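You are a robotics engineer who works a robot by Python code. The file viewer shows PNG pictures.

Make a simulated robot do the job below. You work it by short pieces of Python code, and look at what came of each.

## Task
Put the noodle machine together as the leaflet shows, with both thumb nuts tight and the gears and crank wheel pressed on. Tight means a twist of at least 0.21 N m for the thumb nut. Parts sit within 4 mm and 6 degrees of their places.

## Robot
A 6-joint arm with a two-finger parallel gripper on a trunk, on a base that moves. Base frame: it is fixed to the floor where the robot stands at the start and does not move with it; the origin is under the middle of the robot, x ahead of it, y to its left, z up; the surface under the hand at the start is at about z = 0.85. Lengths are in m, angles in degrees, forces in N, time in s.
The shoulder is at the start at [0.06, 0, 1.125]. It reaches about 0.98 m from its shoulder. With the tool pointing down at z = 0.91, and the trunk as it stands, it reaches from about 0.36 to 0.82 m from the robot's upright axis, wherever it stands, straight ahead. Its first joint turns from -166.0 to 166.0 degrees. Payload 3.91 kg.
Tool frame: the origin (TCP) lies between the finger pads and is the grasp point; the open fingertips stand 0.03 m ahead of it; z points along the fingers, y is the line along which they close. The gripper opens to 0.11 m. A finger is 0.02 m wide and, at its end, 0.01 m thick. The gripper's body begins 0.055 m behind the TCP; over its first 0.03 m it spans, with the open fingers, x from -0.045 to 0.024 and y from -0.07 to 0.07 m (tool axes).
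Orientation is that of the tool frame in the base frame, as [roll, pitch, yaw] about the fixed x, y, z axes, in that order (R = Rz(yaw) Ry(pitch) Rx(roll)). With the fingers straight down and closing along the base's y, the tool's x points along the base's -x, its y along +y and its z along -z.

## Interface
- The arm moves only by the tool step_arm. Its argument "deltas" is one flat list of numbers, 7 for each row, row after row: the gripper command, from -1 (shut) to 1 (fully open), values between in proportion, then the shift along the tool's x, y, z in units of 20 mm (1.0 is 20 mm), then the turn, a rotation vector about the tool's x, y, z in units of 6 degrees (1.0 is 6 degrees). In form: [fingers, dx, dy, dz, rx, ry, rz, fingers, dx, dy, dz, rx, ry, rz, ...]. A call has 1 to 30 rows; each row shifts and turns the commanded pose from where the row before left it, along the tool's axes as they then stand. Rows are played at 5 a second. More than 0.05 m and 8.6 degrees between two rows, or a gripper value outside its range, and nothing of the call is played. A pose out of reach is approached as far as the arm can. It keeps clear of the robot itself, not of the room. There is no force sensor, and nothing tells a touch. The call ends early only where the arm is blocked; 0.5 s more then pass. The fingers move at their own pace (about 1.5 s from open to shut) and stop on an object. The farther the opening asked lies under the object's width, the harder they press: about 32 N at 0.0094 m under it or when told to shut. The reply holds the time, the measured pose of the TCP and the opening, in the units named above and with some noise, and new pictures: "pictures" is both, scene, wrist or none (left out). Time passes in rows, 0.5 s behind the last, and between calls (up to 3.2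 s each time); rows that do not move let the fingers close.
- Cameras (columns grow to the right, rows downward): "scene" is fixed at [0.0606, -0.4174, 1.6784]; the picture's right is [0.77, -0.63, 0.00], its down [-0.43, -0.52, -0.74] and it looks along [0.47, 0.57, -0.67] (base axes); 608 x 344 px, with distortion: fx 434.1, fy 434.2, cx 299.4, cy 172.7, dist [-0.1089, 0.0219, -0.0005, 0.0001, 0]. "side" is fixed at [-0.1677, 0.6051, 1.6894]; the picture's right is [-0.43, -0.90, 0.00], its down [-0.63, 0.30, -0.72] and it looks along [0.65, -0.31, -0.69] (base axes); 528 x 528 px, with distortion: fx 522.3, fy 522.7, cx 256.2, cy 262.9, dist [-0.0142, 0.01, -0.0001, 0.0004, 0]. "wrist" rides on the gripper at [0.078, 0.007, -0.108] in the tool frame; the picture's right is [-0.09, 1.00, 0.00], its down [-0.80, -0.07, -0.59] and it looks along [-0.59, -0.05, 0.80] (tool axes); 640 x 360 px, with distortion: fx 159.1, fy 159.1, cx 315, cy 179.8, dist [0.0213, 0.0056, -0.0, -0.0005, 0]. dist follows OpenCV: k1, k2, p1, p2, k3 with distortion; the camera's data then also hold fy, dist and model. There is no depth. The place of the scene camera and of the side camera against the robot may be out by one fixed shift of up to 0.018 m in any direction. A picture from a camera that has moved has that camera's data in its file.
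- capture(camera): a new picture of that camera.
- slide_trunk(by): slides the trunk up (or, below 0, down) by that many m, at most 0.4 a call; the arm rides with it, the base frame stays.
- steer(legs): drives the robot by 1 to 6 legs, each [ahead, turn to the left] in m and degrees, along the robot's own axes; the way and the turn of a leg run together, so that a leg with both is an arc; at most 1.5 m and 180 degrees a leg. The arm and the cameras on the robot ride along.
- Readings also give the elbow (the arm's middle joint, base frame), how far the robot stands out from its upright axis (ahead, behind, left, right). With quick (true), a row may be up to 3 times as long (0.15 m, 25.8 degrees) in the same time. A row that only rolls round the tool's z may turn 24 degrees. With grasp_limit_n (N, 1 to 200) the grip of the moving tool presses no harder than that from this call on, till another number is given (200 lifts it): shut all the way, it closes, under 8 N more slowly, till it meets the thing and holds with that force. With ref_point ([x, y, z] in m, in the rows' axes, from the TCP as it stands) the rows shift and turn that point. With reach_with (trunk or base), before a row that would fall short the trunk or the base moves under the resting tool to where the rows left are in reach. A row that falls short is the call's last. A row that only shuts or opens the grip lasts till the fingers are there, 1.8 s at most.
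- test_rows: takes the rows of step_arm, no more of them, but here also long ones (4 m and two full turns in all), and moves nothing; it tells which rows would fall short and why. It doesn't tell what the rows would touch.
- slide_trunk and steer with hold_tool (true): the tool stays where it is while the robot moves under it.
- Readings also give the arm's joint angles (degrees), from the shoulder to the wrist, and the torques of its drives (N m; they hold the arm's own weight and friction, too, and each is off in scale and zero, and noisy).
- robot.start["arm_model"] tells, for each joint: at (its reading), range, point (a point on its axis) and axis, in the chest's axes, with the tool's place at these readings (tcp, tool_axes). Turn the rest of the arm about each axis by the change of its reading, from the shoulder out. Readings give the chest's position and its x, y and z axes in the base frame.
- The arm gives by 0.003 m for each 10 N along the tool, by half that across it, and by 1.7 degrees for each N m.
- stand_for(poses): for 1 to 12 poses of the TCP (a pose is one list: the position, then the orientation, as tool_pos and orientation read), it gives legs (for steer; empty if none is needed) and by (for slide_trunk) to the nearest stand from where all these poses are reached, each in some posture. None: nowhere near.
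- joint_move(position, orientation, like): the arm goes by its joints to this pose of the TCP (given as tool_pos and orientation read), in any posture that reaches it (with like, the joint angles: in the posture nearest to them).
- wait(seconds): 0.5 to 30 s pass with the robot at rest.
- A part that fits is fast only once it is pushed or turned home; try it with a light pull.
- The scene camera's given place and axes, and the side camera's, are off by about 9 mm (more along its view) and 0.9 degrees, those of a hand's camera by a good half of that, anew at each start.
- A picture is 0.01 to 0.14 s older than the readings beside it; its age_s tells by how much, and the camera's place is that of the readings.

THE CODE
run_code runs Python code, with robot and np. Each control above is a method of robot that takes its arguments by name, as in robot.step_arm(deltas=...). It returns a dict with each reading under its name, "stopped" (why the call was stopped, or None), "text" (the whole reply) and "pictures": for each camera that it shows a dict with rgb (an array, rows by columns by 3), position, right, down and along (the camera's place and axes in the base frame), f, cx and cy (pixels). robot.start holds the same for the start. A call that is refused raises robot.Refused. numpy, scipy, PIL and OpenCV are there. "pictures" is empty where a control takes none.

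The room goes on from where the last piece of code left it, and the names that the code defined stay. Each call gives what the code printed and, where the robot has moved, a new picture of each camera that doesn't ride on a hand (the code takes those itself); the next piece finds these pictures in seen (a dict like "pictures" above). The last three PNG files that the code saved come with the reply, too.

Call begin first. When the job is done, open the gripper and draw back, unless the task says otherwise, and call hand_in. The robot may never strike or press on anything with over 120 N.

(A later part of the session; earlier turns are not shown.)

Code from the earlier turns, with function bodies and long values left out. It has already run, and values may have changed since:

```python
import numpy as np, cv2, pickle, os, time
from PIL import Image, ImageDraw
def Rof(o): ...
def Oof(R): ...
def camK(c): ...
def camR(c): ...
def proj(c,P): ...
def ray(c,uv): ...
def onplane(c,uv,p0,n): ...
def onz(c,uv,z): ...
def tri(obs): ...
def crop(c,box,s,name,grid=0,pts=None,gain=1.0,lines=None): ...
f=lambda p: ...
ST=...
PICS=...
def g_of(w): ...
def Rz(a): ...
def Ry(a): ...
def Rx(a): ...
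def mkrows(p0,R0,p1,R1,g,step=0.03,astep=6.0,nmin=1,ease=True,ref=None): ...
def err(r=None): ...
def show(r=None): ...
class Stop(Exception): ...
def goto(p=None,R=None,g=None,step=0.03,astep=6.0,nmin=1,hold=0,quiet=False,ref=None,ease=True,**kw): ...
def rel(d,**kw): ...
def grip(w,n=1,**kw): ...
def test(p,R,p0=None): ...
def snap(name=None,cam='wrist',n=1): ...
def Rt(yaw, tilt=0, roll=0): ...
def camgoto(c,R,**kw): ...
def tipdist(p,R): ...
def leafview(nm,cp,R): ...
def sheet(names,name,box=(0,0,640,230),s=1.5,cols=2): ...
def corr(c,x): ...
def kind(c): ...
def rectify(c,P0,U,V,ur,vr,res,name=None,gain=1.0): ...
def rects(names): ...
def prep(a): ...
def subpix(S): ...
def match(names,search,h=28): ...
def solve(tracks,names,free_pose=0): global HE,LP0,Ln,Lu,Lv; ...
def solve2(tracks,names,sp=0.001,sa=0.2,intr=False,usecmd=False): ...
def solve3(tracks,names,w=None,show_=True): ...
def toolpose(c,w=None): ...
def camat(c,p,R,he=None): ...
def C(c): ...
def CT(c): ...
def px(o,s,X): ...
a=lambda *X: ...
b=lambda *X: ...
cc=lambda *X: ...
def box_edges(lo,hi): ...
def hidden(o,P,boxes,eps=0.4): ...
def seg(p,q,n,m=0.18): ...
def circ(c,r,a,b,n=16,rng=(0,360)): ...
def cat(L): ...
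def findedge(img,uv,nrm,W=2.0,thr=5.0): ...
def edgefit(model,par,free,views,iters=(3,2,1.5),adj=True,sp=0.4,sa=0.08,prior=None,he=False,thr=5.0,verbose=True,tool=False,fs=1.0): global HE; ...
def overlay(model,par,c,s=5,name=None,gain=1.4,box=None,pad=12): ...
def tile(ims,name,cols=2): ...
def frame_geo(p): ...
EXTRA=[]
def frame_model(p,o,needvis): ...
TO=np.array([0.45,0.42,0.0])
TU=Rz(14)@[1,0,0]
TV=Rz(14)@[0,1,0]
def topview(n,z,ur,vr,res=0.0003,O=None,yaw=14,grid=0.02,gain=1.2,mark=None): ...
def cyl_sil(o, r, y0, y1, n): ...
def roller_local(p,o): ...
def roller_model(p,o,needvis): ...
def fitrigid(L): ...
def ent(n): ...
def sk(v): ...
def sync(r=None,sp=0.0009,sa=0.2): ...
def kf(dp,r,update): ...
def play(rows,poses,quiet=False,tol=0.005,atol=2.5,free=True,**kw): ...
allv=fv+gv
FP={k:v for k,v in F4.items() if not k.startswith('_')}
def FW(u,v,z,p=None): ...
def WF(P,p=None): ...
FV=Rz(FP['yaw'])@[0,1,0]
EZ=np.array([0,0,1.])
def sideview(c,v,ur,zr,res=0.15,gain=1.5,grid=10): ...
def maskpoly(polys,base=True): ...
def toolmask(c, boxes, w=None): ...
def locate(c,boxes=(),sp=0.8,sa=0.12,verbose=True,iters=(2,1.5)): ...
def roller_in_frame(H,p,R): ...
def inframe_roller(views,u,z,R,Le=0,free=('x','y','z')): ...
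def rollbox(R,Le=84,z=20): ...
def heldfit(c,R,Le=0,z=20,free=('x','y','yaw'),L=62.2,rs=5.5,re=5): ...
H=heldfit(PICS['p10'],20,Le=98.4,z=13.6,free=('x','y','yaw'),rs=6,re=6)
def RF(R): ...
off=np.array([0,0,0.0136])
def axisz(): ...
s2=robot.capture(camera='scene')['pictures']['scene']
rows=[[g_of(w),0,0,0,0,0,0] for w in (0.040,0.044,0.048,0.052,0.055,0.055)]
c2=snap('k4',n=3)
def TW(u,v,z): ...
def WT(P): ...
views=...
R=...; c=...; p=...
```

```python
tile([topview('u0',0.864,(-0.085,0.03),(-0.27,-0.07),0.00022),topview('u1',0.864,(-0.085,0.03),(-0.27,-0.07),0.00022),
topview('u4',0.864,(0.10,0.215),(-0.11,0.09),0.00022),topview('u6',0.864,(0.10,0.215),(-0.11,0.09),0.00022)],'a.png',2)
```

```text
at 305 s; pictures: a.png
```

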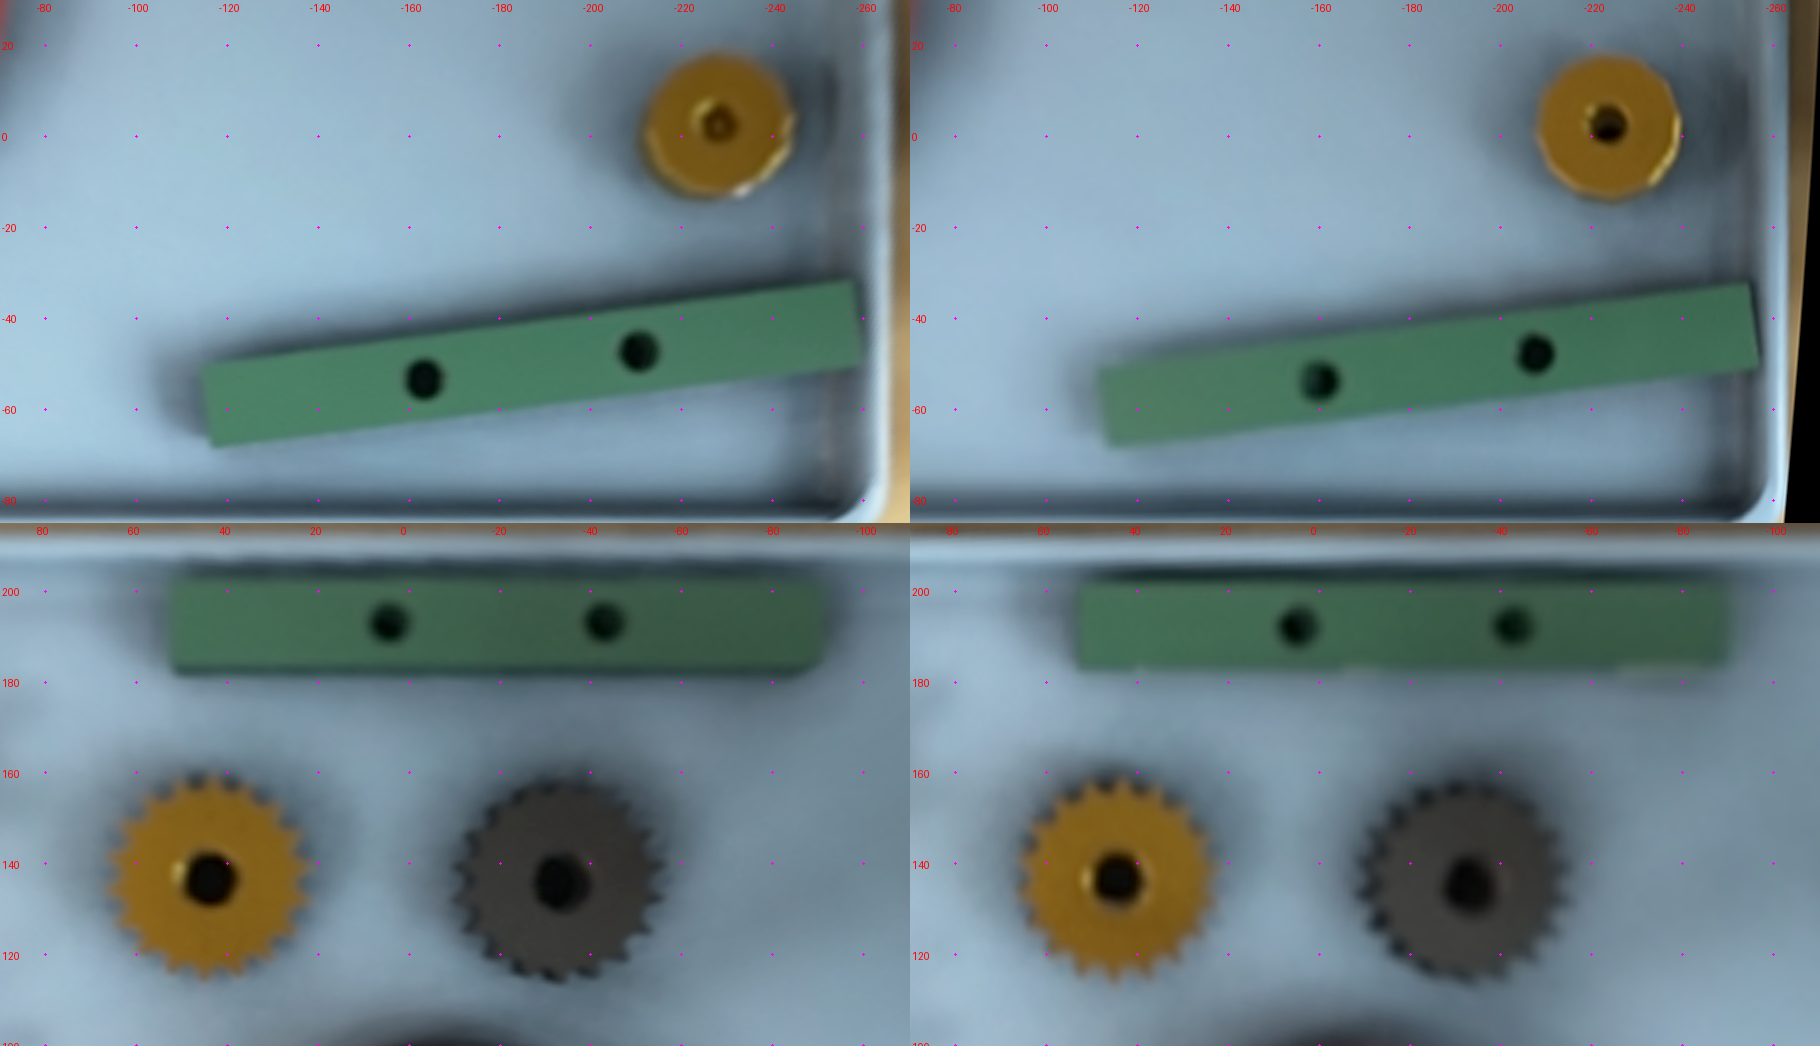

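```python
lib8=r'''
def posed(local):
    def model(p,o,needvis):
        R=p.get('R0',np.eye(3))@Rz(p.get('yaw',0))@Ry(p.get('ry',0))@Rx(p.get('rx',0)); t=np.array([p['x'],p['y'],p['z']]); ol=R.T@(o*1000-t)
        P,T,vis=local(p,ol,needvis)
        return (P@R.T+t)/1000,T@R.T,vis
    model.viewdep=getattr(local,'viewdep',False); return model
def cap_local(p,o,needvis):
    L,W,h=p['L'],p['W'],p['h']; E=[]
    for z in (0,-h):
        for s in (1,-1): E+=[seg((-L,s*W,z),(L,s*W,z),16,0.05),seg((s*L,-W,z),(s*L,W,z),4,0.25)]
    for s in (1,-1): E.append(circ((s*p['d']+p.get('e',0),0,0),p['r'],(1,0,0),(0,1,0),12))
    P,T=cat(E); vis=None
    if needvis:
        vis=~hidden(o,P,[((-L,-W,-h),(L,W,0))],0.3)
        if p.get('toponly'): vis&=P[:,2]>-0.1
    return P,T,vis
cap_model=posed(cap_local)
def stud_model(p,o,needvis):
    R=Rz(FP['yaw']); t=np.array([FP['x'],FP['y'],0]); ol=R.T@(o*1000-t); E=[]
    for sg in (1,-1):
        for u,r,zt in ((p['us'],p['rs'],p['zs']),(p['up'],p['rp'],p['zp'])):
            c=np.array([u,sg*p['vs']+p['dv']]); d=ol[:2]-c; a=np.arctan2(d[1],d[0]); b=np.arccos(min(.99,r/np.linalg.norm(d)))
            for s in (1,-1):
                q=c+r*np.array([np.cos(a+s*b),np.sin(a+s*b)]); E.append(seg((*q,1012),(*q,zt-2.5),5 if zt>1030 else 3,0.1))
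            E.append(circ((*c,zt-1.2),r-0.2,(1,0,0),(0,1,0),6,(np.degrees(a)+180-60,np.degrees(a)+180+84)))
    P,T=cat(E); return (P@R.T+t)/1000,T@R.T,np.ones(len(P),bool)
stud_model.viewdep=True
'''
open('lib8.py','w').write(lib8); exec(lib8)
P=TW(-50.7,-184.5,868)*1000
CA=edgefit(cap_model,dict(x=P[0],y=P[1],z=868,yaw=104+7.5,L=71,W=9,h=12,d=23.5,r=4.4,e=0,toponly=1),['x','y','z','yaw','L','W','d','r','e'],['u0','u1','u2','t0','f1','g0'],iters=(3,2,1.5)); print(WT([CA['x']/1e3,CA['y']/1e3,CA['z']/1e3]))
P=TW(191.5,-19,868)*1000
CB=edgefit(cap_model,dict(x=P[0],y=P[1],z=868,yaw=104,L=71,W=9,h=12,d=23.5,r=4.4,e=0,toponly=1),['x','y','z','yaw','L','W','d','r','e'],['u3','u4','u5','u6','t1','t2','t6'],iters=(3,2,1.5)); print(WT([CB['x']/1e3,CB['y']/1e3,CB['z']/1e3]))
SP=edgefit(stud_model,dict(us=0,up=46,rs=4,rp=4,zs=1038.5,zp=1024.5,vs=72.2,dv=0),['us','up','rs','rp','zs','zp','vs','dv'],allv+['i1','i2','j1','j2','j3','k1','k2','k4','i5','i9','j4'],adj=False,iters=(1.5,1.5))
tile([overlay(cap_model,{**CA,'toponly':0},CA['_cams'][2],6),overlay(cap_model,{**CB,'toponly':0},CB['_cams'][4],8),overlay(stud_model,SP,C('k4'),5),overlay(stud_model,SP,C('g6'),8)],'a.png')
```

```text
x=446.08(0.21) y=226.09(0.24) z=871.42(0.41) yaw=111.38(0.07) L=71.30(0.15) W=8.95(0.05) d=22.98(0.08) r=4.08(0.05) e=1.46(0.14)
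n [62, 55, 64, 51, 57, 62] med px [0.1, 0.1, 0.11, 0.26, 0.08, 0.09]
[ -50.712  -187.2042  871.4185]
x=639.51(0.29) y=449.59(0.28) z=871.03(0.54) yaw=104.02(0.10) L=70.00(0.23) W=9.45(0.07) d=22.97(0.10) r=4.01(0.06) e=-0.08(0.19)
n [38, 32, 50, 48, 52, 29, 62] med px [0.11, 0.07, 0.3, 0.1, 0.27, 0.07, 0.14]
[191.04   -17.135  871.0318]
us=-0.09(0.05) up=46.27(0.06) rs=3.92(0.03) rp=3.78(0.04) zs=1038.43(0.11) zp=1025.32(0.12) vs=72.34(0.04) dv=0.06(0.04)
n [38, 49, 12, 49, 37, 36, 23, 52, 46, 32, 26, 20, 18, 23, 26, 27, 26, 27, 16, 27, 14, 24, 21, 34, 35, 33, 42] med px [0.43, 0.2, 0.29, 0.42, 0.37, 0.43, 0.41, 0.38, 0.61, 0.7, 0.38, 0.57, 0.45, 0.33, 0.25, 0.38, 0.47, 0.35, 1.05, 0.38, 0.77, 0.28, 0.23, 0.48, 0.41, 1.0, 0.63]
at 305 s; pictures: none, as the robot has not moved
```

```python
CA.update(L=70,e=0,d=23,W=9); P=TW(-50.9,-185.75,871.3)*1000; CA.update(x=P[0],y=P[1])
CB.update(W=9,e=0)
def vplane(c,P0,U,ur,zr,res=0.1,gain=1.3,grid=5):
    a=rectify(c,np.r_[P0[:2],0],U,-EZ,(ur[0]/1000,ur[1]/1000),(-zr[1]/1000,-zr[0]/1000),res/1000,None,gain); im=Image.fromarray(a); d=ImageDraw.Draw(im)
    for z in np.arange(np.ceil(zr[0]/grid),zr[1]/grid)*grid:
        Y=(zr[1]-z)/res; d.text((2,Y-5),'%d'%z,fill=(255,255,0))
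        for u in np.arange(np.ceil(ur[0]/grid),ur[1]/grid)*grid:
            X=(u-ur[0])/res; d.ellipse([X-1,Y-1,X+1,Y+1],fill=(255,0,255))
    for u in np.arange(np.ceil(ur[0]/grid),ur[1]/grid)*grid: d.text(((u-ur[0])/res-8,2),'%d'%u,fill=(255,255,0))
    return im
goto(TW(150,40,1000),Rt(14),astep=8)
goto(TW(185,-5,935),Rt(104),astep=8,g=g_of(0.03),hold=2); snap('u7',n=3)
goto(TW(191,-60,945),Rt(104,35),hold=2) if False else None
goto(TW(191,30,960),Rt(104)); goto(TW(191,30,960),Rt(14),astep=8); goto(TW(195,30,930),Rt(-76),astep=8,hold=2); snap('u8',n=3)
ax=Rz(CA['yaw'])@[1,0,0]; cA=np.array([CA['x'],CA['y'],0])/1000
tile([vplane(C('u2'),cA+ax*0.07,TU,(-25,25),(850,880)),vplane(C('t2'),TW(182,-17,0),-TV,(-85,-35),(850,880)),
 topview('u7',0.871,(0.165,0.225),(-0.10,-0.02),0.00012,grid=0.005),topview('u8',0.871,(0.165,0.225),(0.0,0.08),0.00012,grid=0.005),
 topview('t3',0.871,(0.165,0.225),(0.0,0.08),0.00012,grid=0.005),topview('t1',0.871,(0.165,0.225),(-0.10,-0.02),0.00012,grid=0.005)],'a.png')
```

```text
t 308.5 pos [0.5866, 0.4956, 1.0] err mm [0.7 0.5 0. ] deg [-0.1  0.1  0.2] w 0.1099 q [-14.0, 43.8, 0.0, 81.4, 0.0, 54.9, 14.8] tau [0.19, -23.07, 0.0, -7.17, 0.01, -0.11, 0.08] 
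t 311.5 pos [0.6302, 0.4612, 0.9357] err mm [-0.5  1.2  0.7] deg [-0.1  0.4 -0.1] w 0.0301 q [-9.3, 52.3, 0.0, 76.0, 0.2, 52.1, -79.7] tau [-0.02, -25.67, 0.08, -6.78, 0.02, -0.17, 0.1] 
t 312.6 pos [0.6282, 0.494, 0.959] err mm [ 0.1 -1.2 -0.9] deg [-0.1  0.4 -0.2] w 0.0301 q [-12.1, 52.1, 0.0, 71.9, 0.1, 56.4, -76.8] tau [0.4, -25.22, -0.19, -7.43, 0.15, -0.14, 0.01] 
t 315.6 pos [0.6288, 0.4943, 0.9617] err mm [ 0.7 -1.   1.7] deg [ 0.2 -0.  -0.1] w 0.0301 q [-12.1, 51.8, 0.0, 72.4, 0.1, 55.7, 13.1] tau [-0.1, -24.68, 0.1, -7.88, 0.02, 0.02, 0.06] 
t 318.6 pos [0.6321, 0.4972, 0.9308] err mm [0.2 0.9 0.8] deg [-0.   0.4  0.1] w 0.0301 q [-12.1, 55.0, 0.0, 71.2, 0.2, 54.2, 102.8] tau [0.25, -25.47, 0.02, -7.06, 0.03, -0.16, 0.01]
at 319 s; pictures: scene, side, a.png
```

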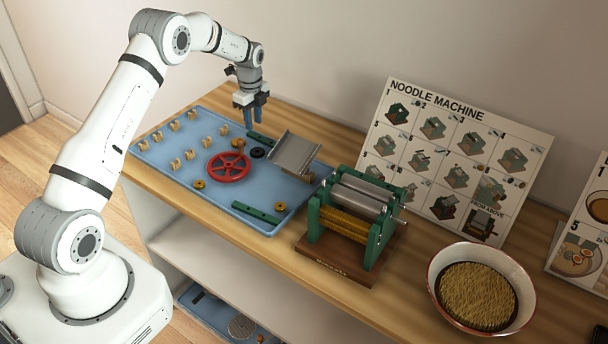

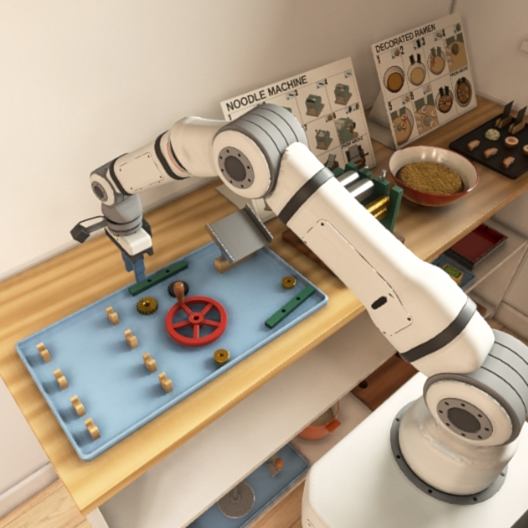

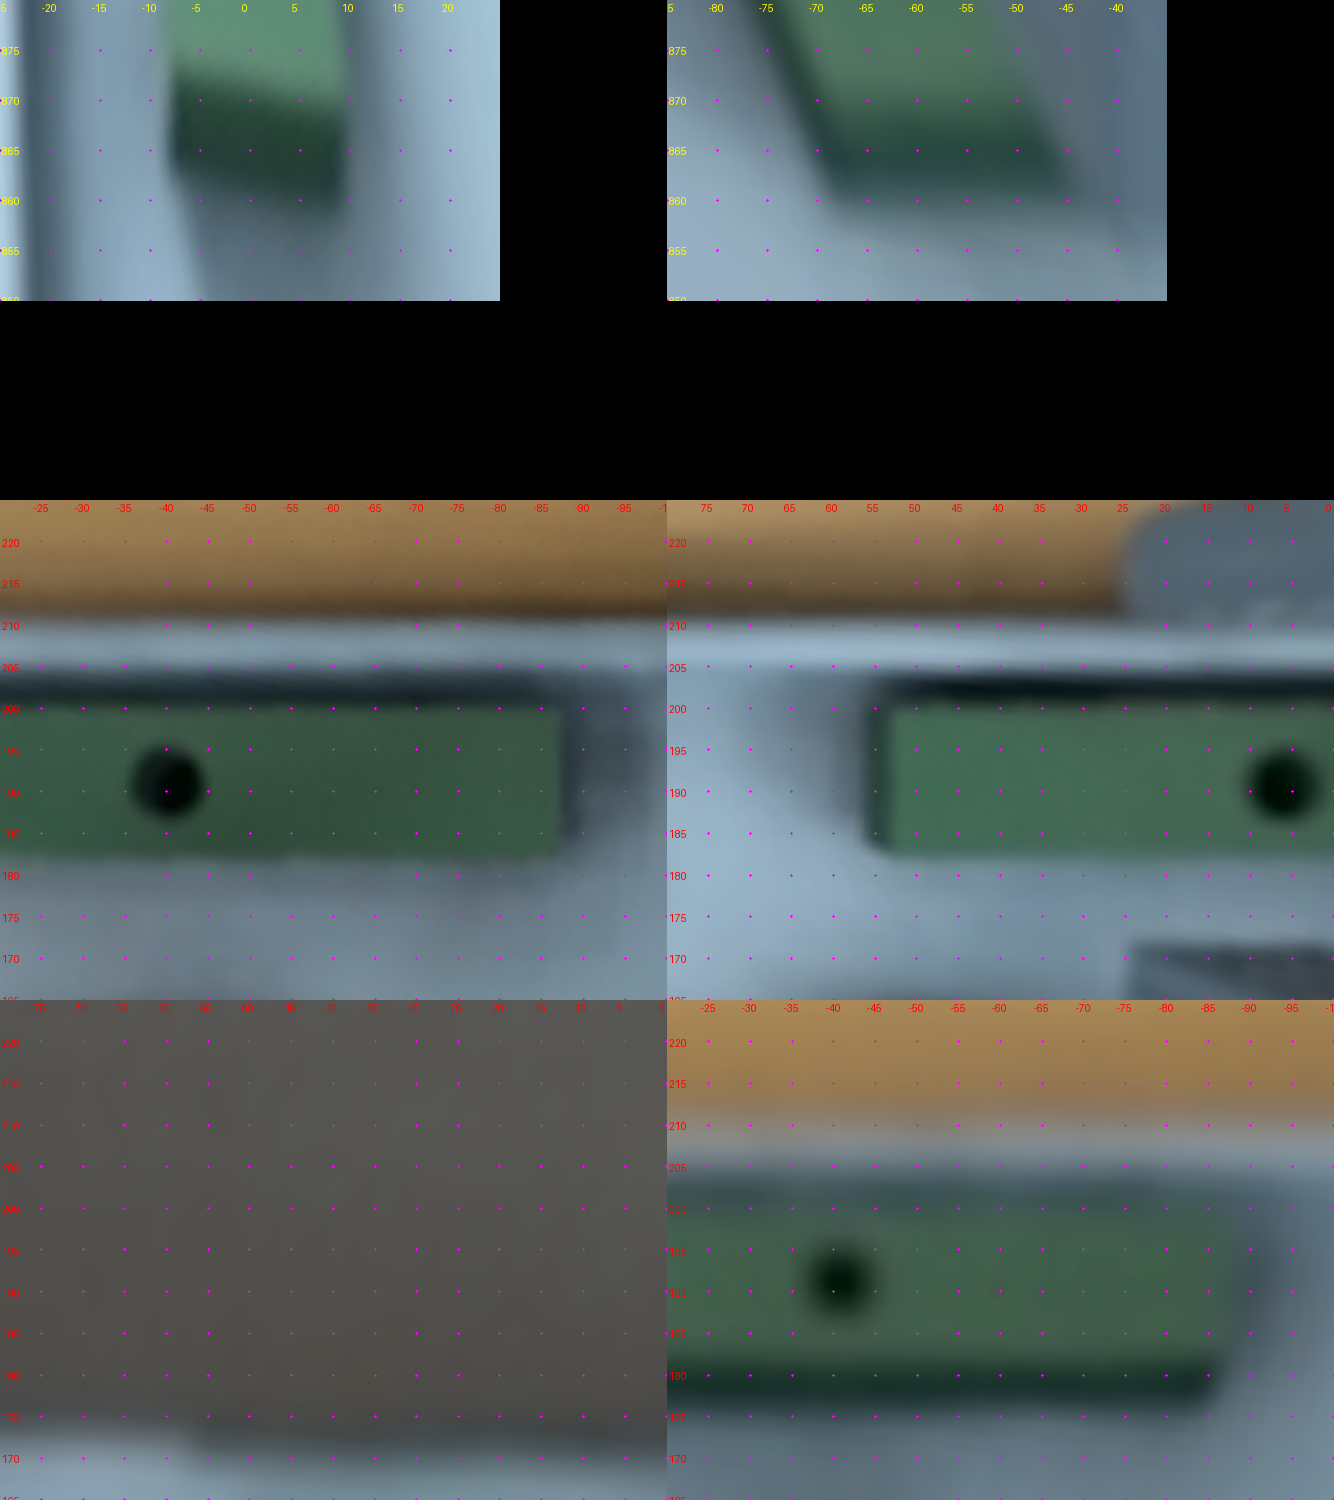

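```python
goto(TW(189,-17,915),g=-1,step=0.015); grip(0,2,free=False)
goto(TW(189,-17,903),step=0.004)
for z in (901,900,899,898,897,896):
    goto(TW(189,-17,z),free=False,hold=1)
c=snap('u9',n=2); crop(c,(220,40,400,215),5,'a.png',grid=10);
```

```text
t 320.0 pos [0.637, 0.448, 0.9143] err mm [-0.4 -1.2 -0.6] deg [0.  0.3 0.2] w 0.0 q [-8.2, 54.2, 0.0, 75.6, 0.2, 50.4, 98.8] tau [0.27, -25.09, 0.13, -7.05, -0.02, -0.1, 0.12] 
t 320.5 pos [0.6368, 0.4481, 0.9143] err mm [-0.6 -1.1 -0.6] deg [-0.1  0.3  0.2] w 0.0 q [-8.2, 54.2, 0.0, 75.6, 0.1, 50.5, 98.9] tau [0.17, -25.39, 0.34, -7.26, 0.04, -0.06, 0.05] 
t 321.6 pos [0.6368, 0.45, 0.9026] err mm [-0.7  0.8 -0.4] deg [-0.1  0.4  0.2] w 0.0 q [-8.2, 55.3, 0.0, 75.5, 0.1, 49.5, 98.9] tau [0.32, -25.6, -0.08, -7.24, 0.07, -0.14, 0.04] 
t 322.1 pos [0.6364, 0.4486, 0.9012] err mm [-1.1 -0.6  0.2] deg [-0.1  0.4  0.2] w 0.0 q [-8.2, 55.5, 0.0, 75.4, 0.1, 49.4, 98.9] tau [-0.07, -25.78, 0.07, -7.07, 0.08, -0.16, 0.08] 
t 322.6 pos [0.6389, 0.4495, 0.9005] err mm [1.4 0.3 0.5] deg [-0.1  0.4  0.2] w 0.0 q [-8.2, 55.6, 0.0, 75.4, 0.1, 49.3, 98.9] tau [0.05, -25.52, 0.27, -6.77, 0.06, -0.17, 0.06] 
t 323.1 pos [0.6389, 0.4495, 0.9004] err mm [1.4 0.3 1.4] deg [-0.1  0.3  0.2] w 0.0 q [-8.2, 55.7, 0.0, 75.4, 0.1, 49.3, 98.9] tau [0.24, -24.73, 0.24, -7.04, 0.02, -0.11, 0.04] 
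t 323.6 pos [0.6389, 0.4495, 0.9004] err mm [1.4 0.3 2.4] deg [-0.1  0.3  0.2] w 0.0 q [-8.2, 55.7, 0.0, 75.3, 0.1, 49.3, 98.9] tau [0.04, -24.37, -0.13, -6.05, 0.03, -0.22, 0.1] 
t 324.1 pos [0.6389, 0.4495, 0.9004] err mm [1.4 0.3 3.4] deg [-0.   0.2  0.2] w 0.0 q [-8.2, 55.7, 0.0, 75.3, 0.1, 49.2, 98.9] tau [0.12, -23.54, -0.03, -5.92, 0.07, -0.3, 0.05] 
t 324.9 pos [0.6387, 0.4495, 0.9004] err mm [1.2 0.3 4.4] deg [ 0.2 -0.1 -0. ] w 0.0 q [-8.2, 55.5, 0.0, 75.7, 0.1, 48.7, 98.9] tau [0.9, -21.98, -0.07, -4.95, -0.16, -0.08, 0.07]
at 325 s; pictures: scene, side, a.png
```

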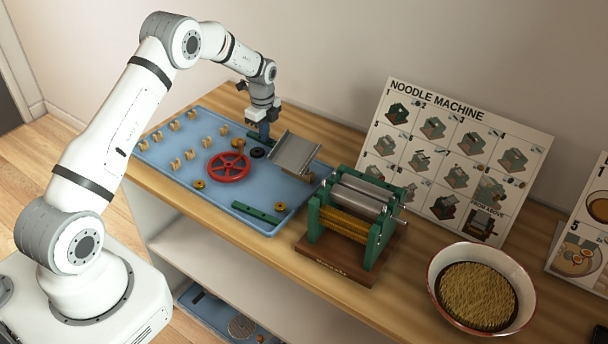

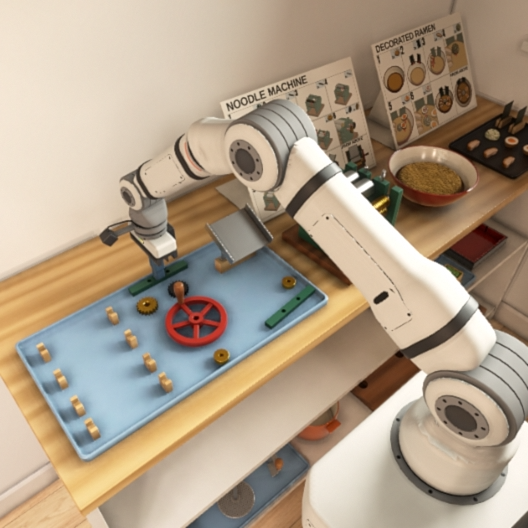

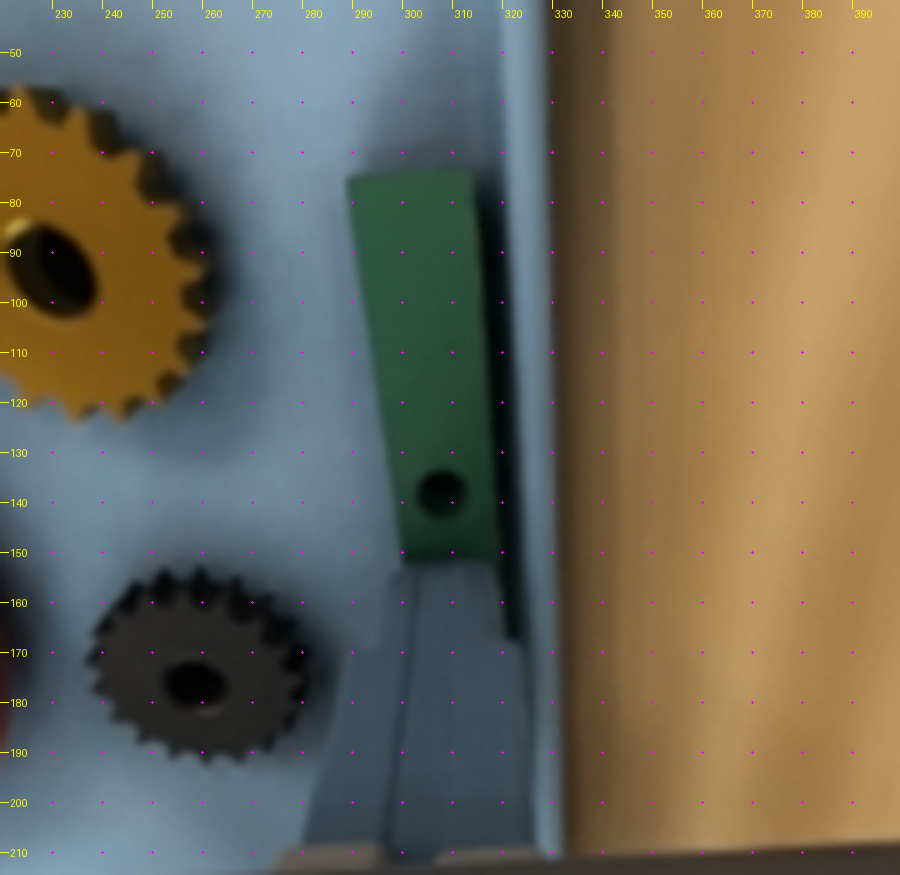

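```python
goto(TW(189,-17,894),free=False,tol=0.012)
goto(TW(171,5,894),step=0.002,free=False,tol=0.014)
c=snap('u10',n=2)
goto(TW(173,3,905),step=0.004,free=False,tol=0.012)
goto(TW(175,10,935),step=0.01,hold=1,g=g_of(0.03))
c2=snap('u11',n=3)
tile([crop(c,(220,40,400,215),5,None,grid=10),topview('u11',0.871,(0.11,0.22),(-0.02,0.09),0.000125,grid=0.01)],'a.png')
```

```text
t 325.2 pos [0.6387, 0.4495, 0.9004] err mm [1.2 0.3 6.4] deg [ 0.1 -0.  -0. ] w 0.0 q [-8.2, 55.7, 0.0, 75.5, 0.0, 48.9, 99.0] tau [0.4, -18.99, 0.29, -5.04, -0.02, -0.48, 0.12] 
t 328.6 pos [0.6171, 0.4643, 0.9] err mm [ 2.4 -1.9  6. ] deg [-0.  -0.2  0.1] w 0.0 q [-10.3, 53.9, 0.0, 79.3, -0.1, 46.6, 101.2] tau [-2.34, -18.82, -0.02, -3.05, 0.59, 0.16, 0.1] 
t 329.9 pos [0.6175, 0.4651, 0.9057] err mm [0.4 0.3 0.7] deg [-0.  -0.   0.2] w 0.0 q [-10.3, 53.5, 0.0, 79.0, 0.1, 47.6, 101.0] tau [0.52, -25.3, -0.24, -6.44, 0.06, -0.16, -0.03] 
t 331.3 pos [0.6163, 0.4734, 0.935] err mm [-1.   1.3 -0. ] deg [-0.  -0.   0.2] w 0.03 q [-10.8, 51.2, 0.0, 78.2, 0.1, 50.8, 101.5] tau [-0.04, -24.18, 0.11, -7.24, 0.12, 0.0, 0.12]
at 331 s; pictures: scene, side, a.png
```

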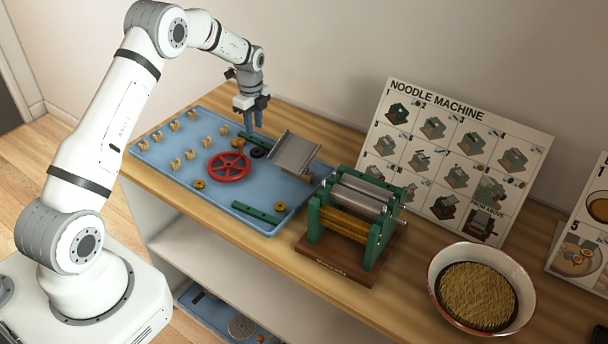

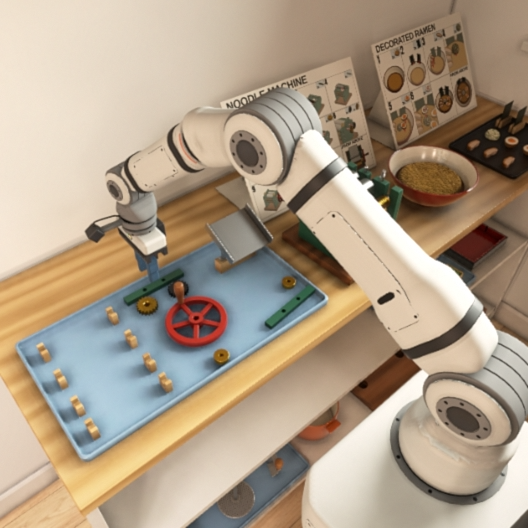

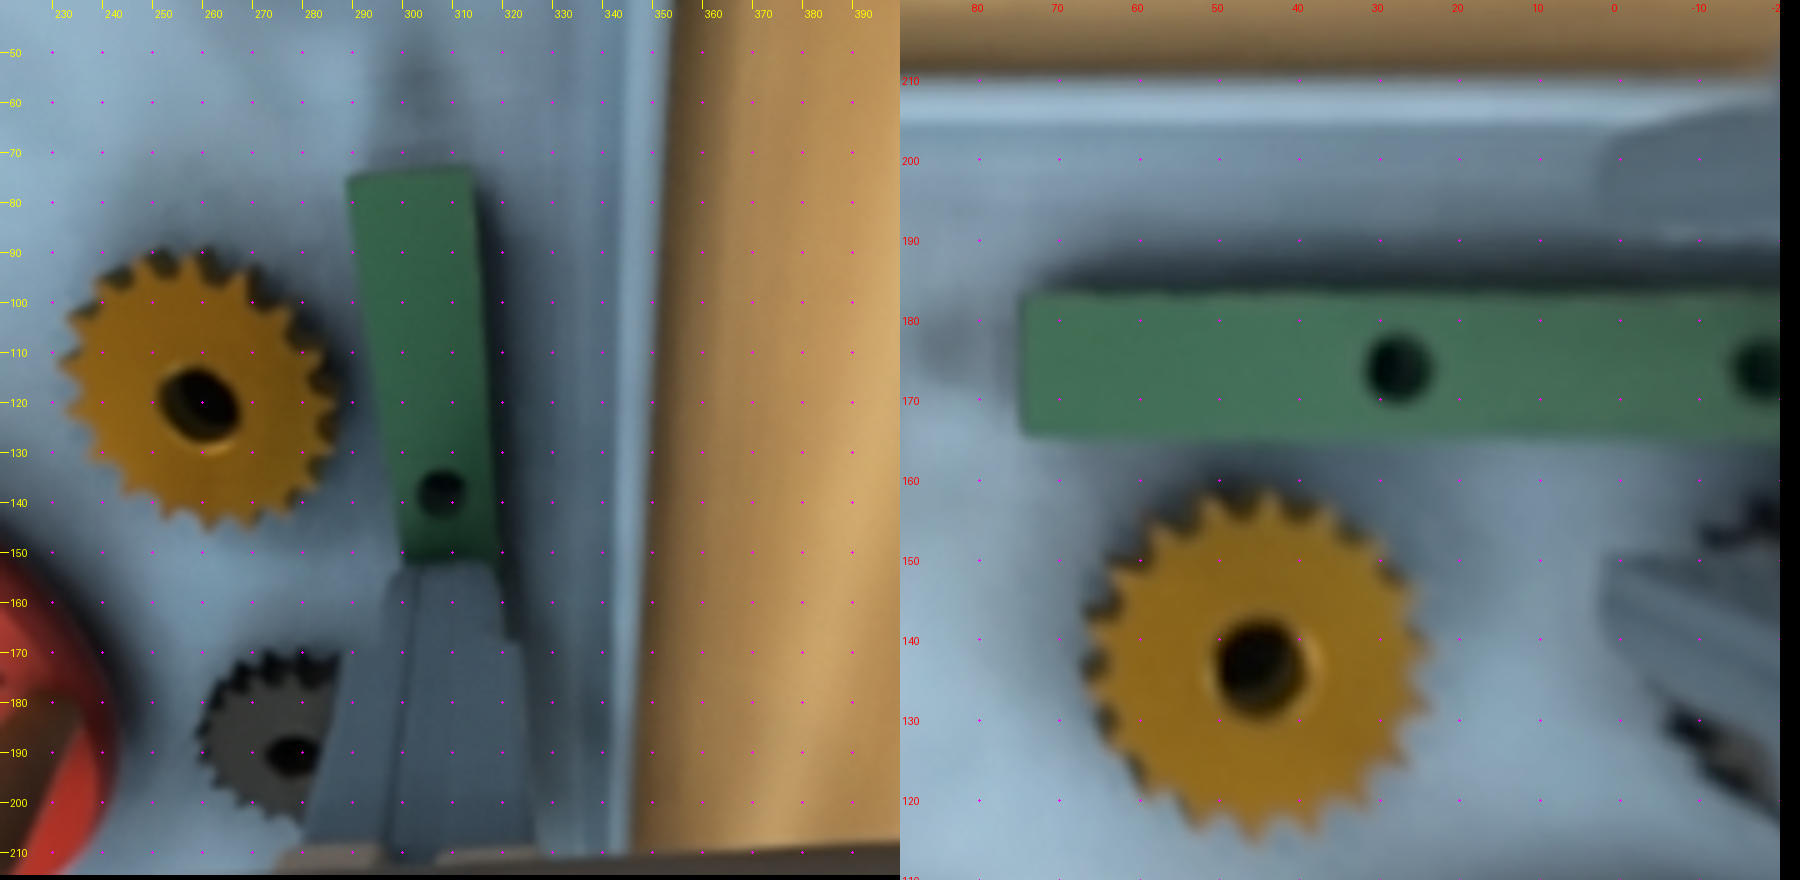

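```python
tile([crop(PICS['u5'],(340,0,460,110),7,None,grid=10),crop(PICS['u6'],(180,80,300,190),7,None,grid=10)],'a.png')
P,e=tri([(C('u5'),(392,44.7)),(C('u6'),(265,146.7))]); print(WT(P),e)
c=PICS['u11']; c['mask']=toolmask(c,[])
P=TW(174,4.5,871.2)*1000; CB.update(x=P[0],y=P[1],z=871.2,L=70,h=10,r=4.2)
CB=edgefit(cap_model,CB,['x','y','yaw'],[c],adj=False,iters=(2,1.5)); print(WT([CB['x']/1e3,CB['y']/1e3,CB['z']/1e3]))
```

```text
[ 92.1485 -10.8542 923.6382] [array([-2.9,  0.3]), array([-1.6,  0.3])]
x=617.61(0.12) y=467.17(0.16) yaw=103.93(0.18)
n [63] med px [0.2]
[174.0463   5.2205 871.2   ]
at 331 s; pictures: a.png
```

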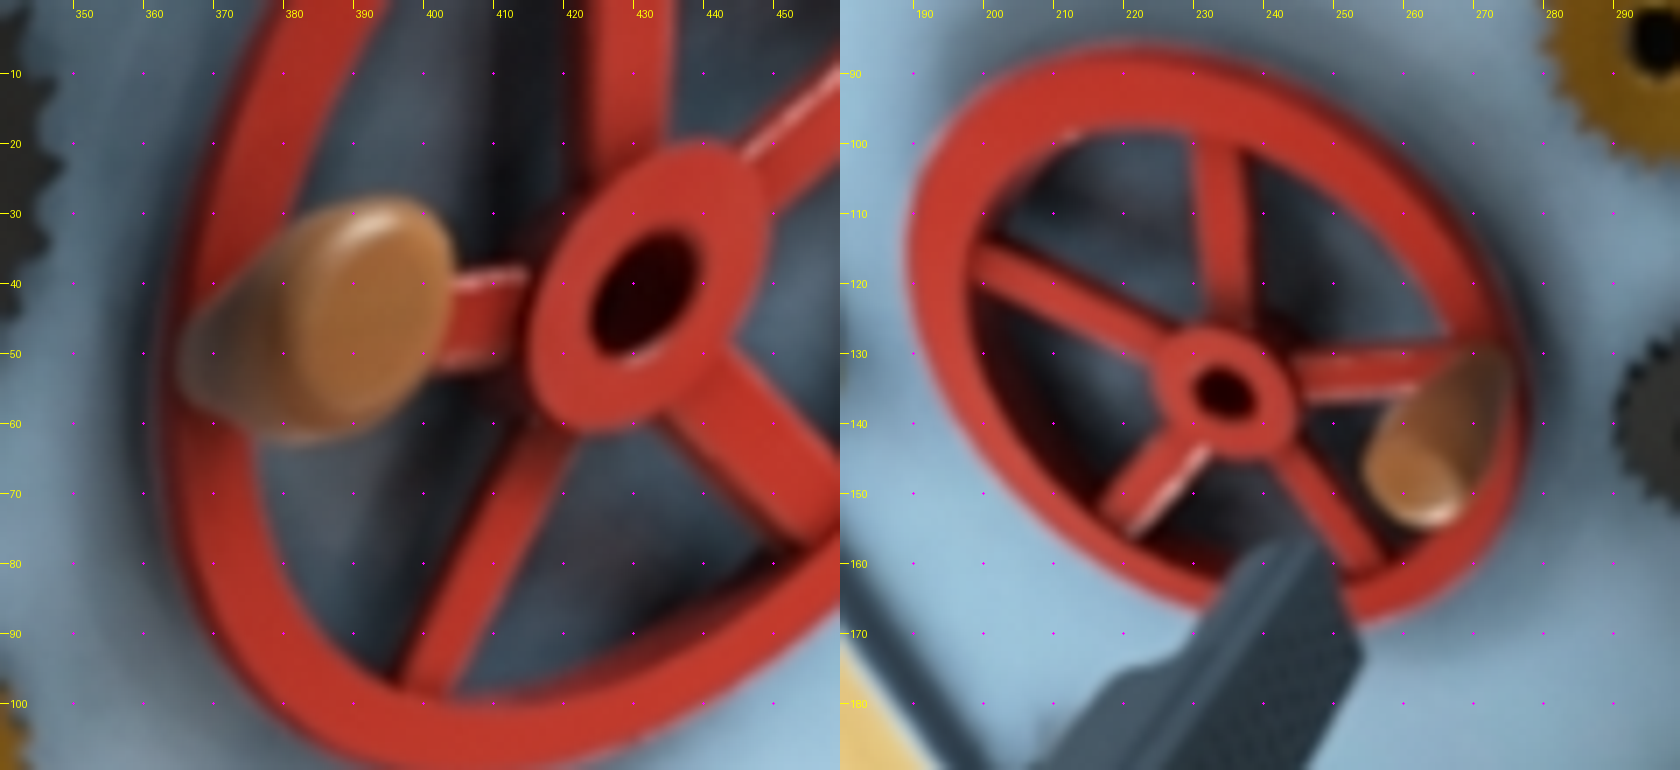

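```python
goto(TW(174,5,910),Rt(-76.05),g=g_of(0.027),step=0.01)
goto(TW(174,5,891.8),step=0.005,hold=1)
grip(0,free=False); grip(0,2,free=False)
rel([0,0,0.012],step=0.002,free=False,tol=0.008)
rel([0,0,0.04],step=0.01,hold=2)
c=snap('cb1',n=4)
RTOOL=np.diag([1,-1,-1.])
def capheld(c,free=('x','y','yaw'),p=None):
    c=dict(c); c['mask']=toolmask(c,[],w=0.021)
    p=p or dict(x=0,y=0,z=20.6,yaw=0,ry=0,rx=0,R0=RTOOL,L=70,W=9,h=10,d=23,r=4.2,toponly=1)
    return edgefit(cap_model,p,list(free),[c],iters=(2.5,1.5),tool=True)
HC=capheld(c); HC2=capheld(c,('x','y','yaw','z','W','r'),HC)
overlay(cap_model,HC,CT(c),7,'a.png',box=(250,50,360,215));
```

```text
t 332.5 pos [0.6179, 0.4662, 0.9092] err mm [ 0.3 -0.7 -0.7] deg [0.  0.  0.2] w 0.0272 q [-10.3, 53.3, 0.0, 78.7, 0.1, 48.2, 101.1] tau [0.4, -25.55, -0.03, -6.62, 0.05, -0.1, 0.06] 
t 333.7 pos [0.617, 0.4675, 0.8923] err mm [-0.6  0.5  0.5] deg [ 0.  -0.   0.2] w 0.0272 q [-10.4, 54.8, 0.0, 78.7, 0.1, 46.6, 101.1] tau [0.23, -24.86, -0.01, -6.88, 0.11, -0.09, 0.09] 
t 334.5 pos [0.6171, 0.4677, 0.8921] err mm [-0.5  0.7  0.3] deg [ 0.  -0.   0.2] w 0.0175 q [-10.4, 54.8, 0.0, 78.6, 0.1, 46.6, 101.1] tau [0.09, -25.44, -0.17, -6.28, 0.25, -0.11, -0.01] 
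t 335.0 pos [0.617, 0.4677, 0.8921] err mm [-0.6  0.7  0.3] deg [ 0.  -0.   0.2] w 0.0175 q [-10.4, 54.8, 0.0, 78.6, 0.1, 46.6, 101.1] tau [0.51, -24.91, -0.09, -6.76, 0.31, -0.21, 0.04] 
t 336.7 pos [0.6177, 0.4671, 0.9045] err mm [0.1 0.1 0.7] deg [ 0.  -0.   0.2] w 0.0175 q [-10.3, 53.7, 0.0, 78.8, 0.1, 47.7, 101.0] tau [0.26, -26.18, 0.2, -7.18, 0.11, -0.04, 0.07] 
t 338.2 pos [0.6175, 0.468, 0.9443] err mm [-0.1  0.9  0.4] deg [-0.   0.1  0.2] w 0.0175 q [-10.4, 50.3, 0.0, 78.5, 0.1, 51.4, 101.1] tau [0.01, -25.56, -0.17, -7.84, 0.03, -0.14, 0.08] 
x=-0.54(0.11) y=-0.14(0.13) yaw=-0.12(0.18)
n [41] med px [0.17]
x=-0.55(0.15) y=-0.14(0.13) yaw=-0.12(0.19) z=20.70(0.42) W=8.98(0.13) r=4.25(0.14)
n [41] med px [0.15]
at 338 s; pictures: scene, side, a.png
```

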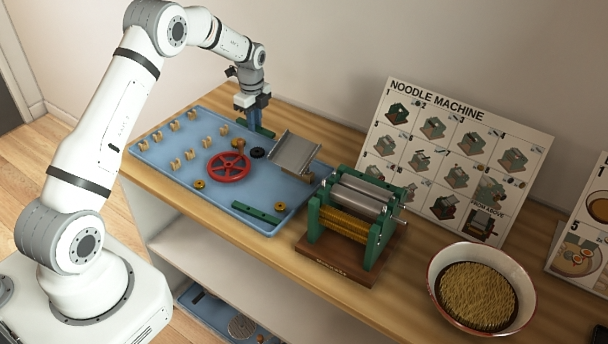

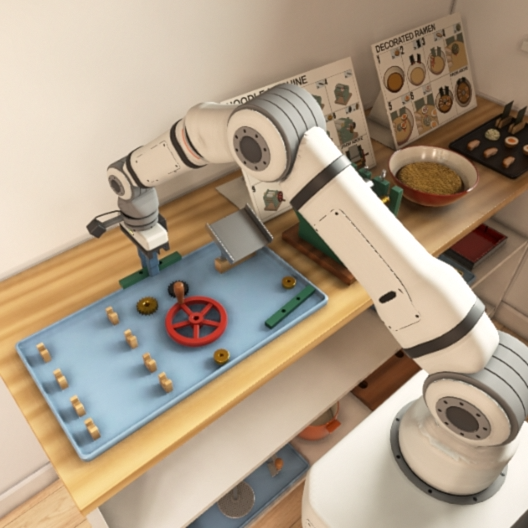

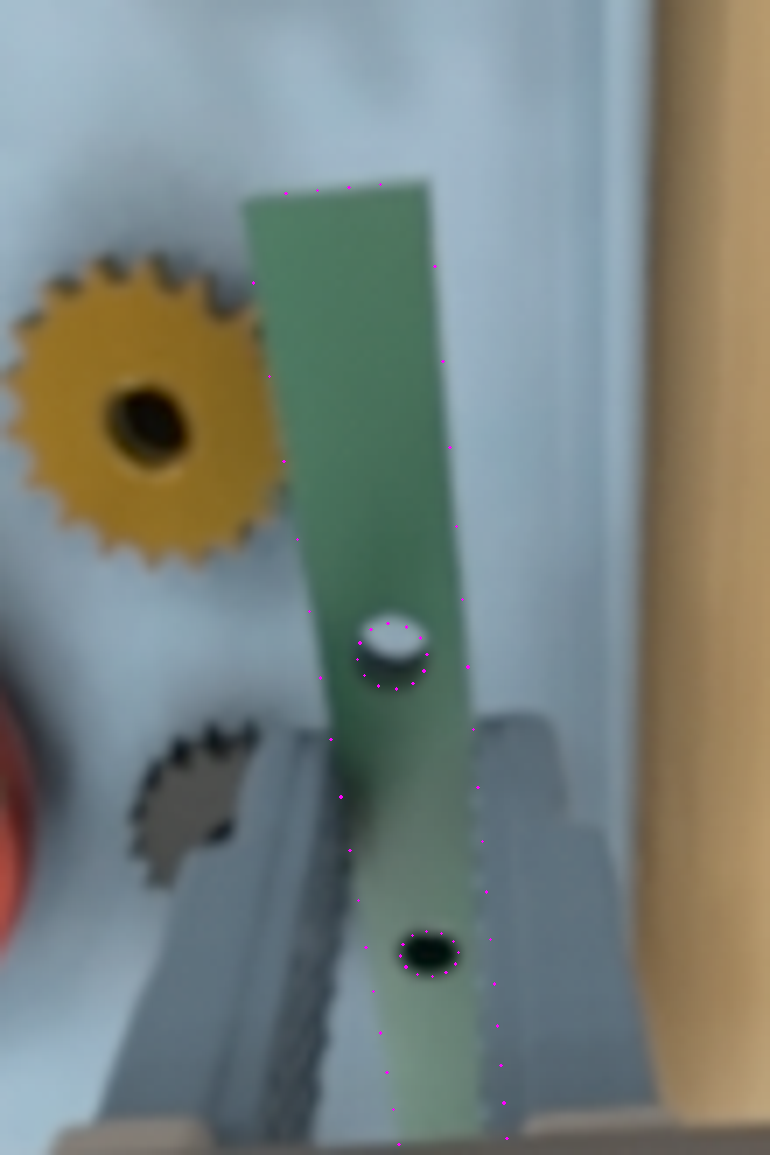

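```python
EXTRA[:]=[((-37,-62,932),(-10,62,988)),((8,-62,968),(45,62,1004)),((50,-62,968),(87,62,1004)),((20,-119,980),(33,82,992)),((62,-98,980),(75,82,992)),((-30,-82,940),(-17,82,980))]
rel([0,0,0.17],step=0.03)
goto([0.56,0.25,1.12],Rt(17.63),astep=7,step=0.025)
capbox=[((-71,-10,20),(71,10,31))]
def captarget(sg,zb,H):
    return FW(23.1+H['x'],sg*72.35-H['y'],zb+H['z']+10)
goto(captarget(-1,1065,HC),step=0.025)
goto(captarget(-1,1042,HC)+FV*0.016,step=0.006,hold=2)
c=snap('cb2',n=3); locate('cb2',capbox)
im1=overlay(stud_model,SP,C(c),5,box=(240,40,420,200))
goto(captarget(-1,1042,HC),step=0.004,hold=2)
c=snap('cb3',n=3); p,R=locate('cb3',capbox)
def cap_in_frame(H,p,R):
    Rl=RTOOL@Rz(H['yaw']); out=[]
    for s in (1,-1):
        q=WF(p+R@(np.array([H['x'],H['y'],H['z']])+Rl@[s*23,0,-10])/1000); out.append(q); print('  hole',q.round(2))
    return out
cap_in_frame(HC,p,R)
tile([im1,overlay(frame_model,FP,C(c),5,box=(240,40,420,200))],'a.png')
```

```text
t 340.1 pos [0.6179, 0.467, 1.1139] err mm [ 0.3 -0.1  0. ] deg [ 0.  -0.   0.2] w 0.0175 q [-10.3, 39.4, 0.0, 70.6, 0.1, 70.2, 101.0] tau [0.38, -23.9, 0.01, -8.56, 0.07, -0.19, 0.02] 
t 343.5 pos [0.5604, 0.251, 1.1193] err mm [ 0.4  0.9 -0.7] deg [-0.   0.1 -0.1] w 0.0175 q [8.5, 22.7, 0.0, 97.7, -0.1, 59.7, -11.1] tau [0.58, -18.09, 0.06, -8.38, -0.02, 0.01, 0.11] 
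t 346.7 pos [0.5963, -0.0528, 1.0945] err mm [-0.7  0.7 -0.7] deg [-0.1  0.2 -0.2] w 0.0175 q [38.6, 35.5, 0.0, 80.6, -0.1, 64.0, -41.0] tau [-0.41, -23.44, -0.01, -8.35, -0.03, -0.14, 0.1] 
t 348.4 pos [0.5928, -0.0384, 1.0728] err mm [ 0.5 -0.1  0.5] deg [-0.1  0.2 -0.2] w 0.0175 q [37.4, 35.4, 0.0, 84.5, -0.1, 60.2, -39.8] tau [0.25, -23.17, -0.1, -8.43, 0.06, -0.07, 0.03] 
n 132 tool in frame [  22.64  -55.55 1072.48] cmd [  22.58  -56.21 1072.68] rot vs cmd (frame axes) [-0.06  0.16 -0.08]
t 349.9 pos [0.597, -0.0528, 1.0716] err mm [-0.1  0.7 -0.6] deg [-0.1  0.2 -0.2] w 0.0175 q [38.5, 36.9, 0.0, 81.9, -0.1, 61.3, -40.9] tau [-0.02, -23.0, -0.14, -8.25, 0.03, -0.08, 0.04] 
n 127 tool in frame [  23.47  -71.4  1072.33] cmd [  22.52  -72.16 1072.55] rot vs cmd (frame axes) [-0.08  0.21 -0.03]
  hole [   0.88  -71.5  1041.83]
  hole [  46.88  -71.65 1041.64]
at 350 s; pictures: scene, side, a.png
```

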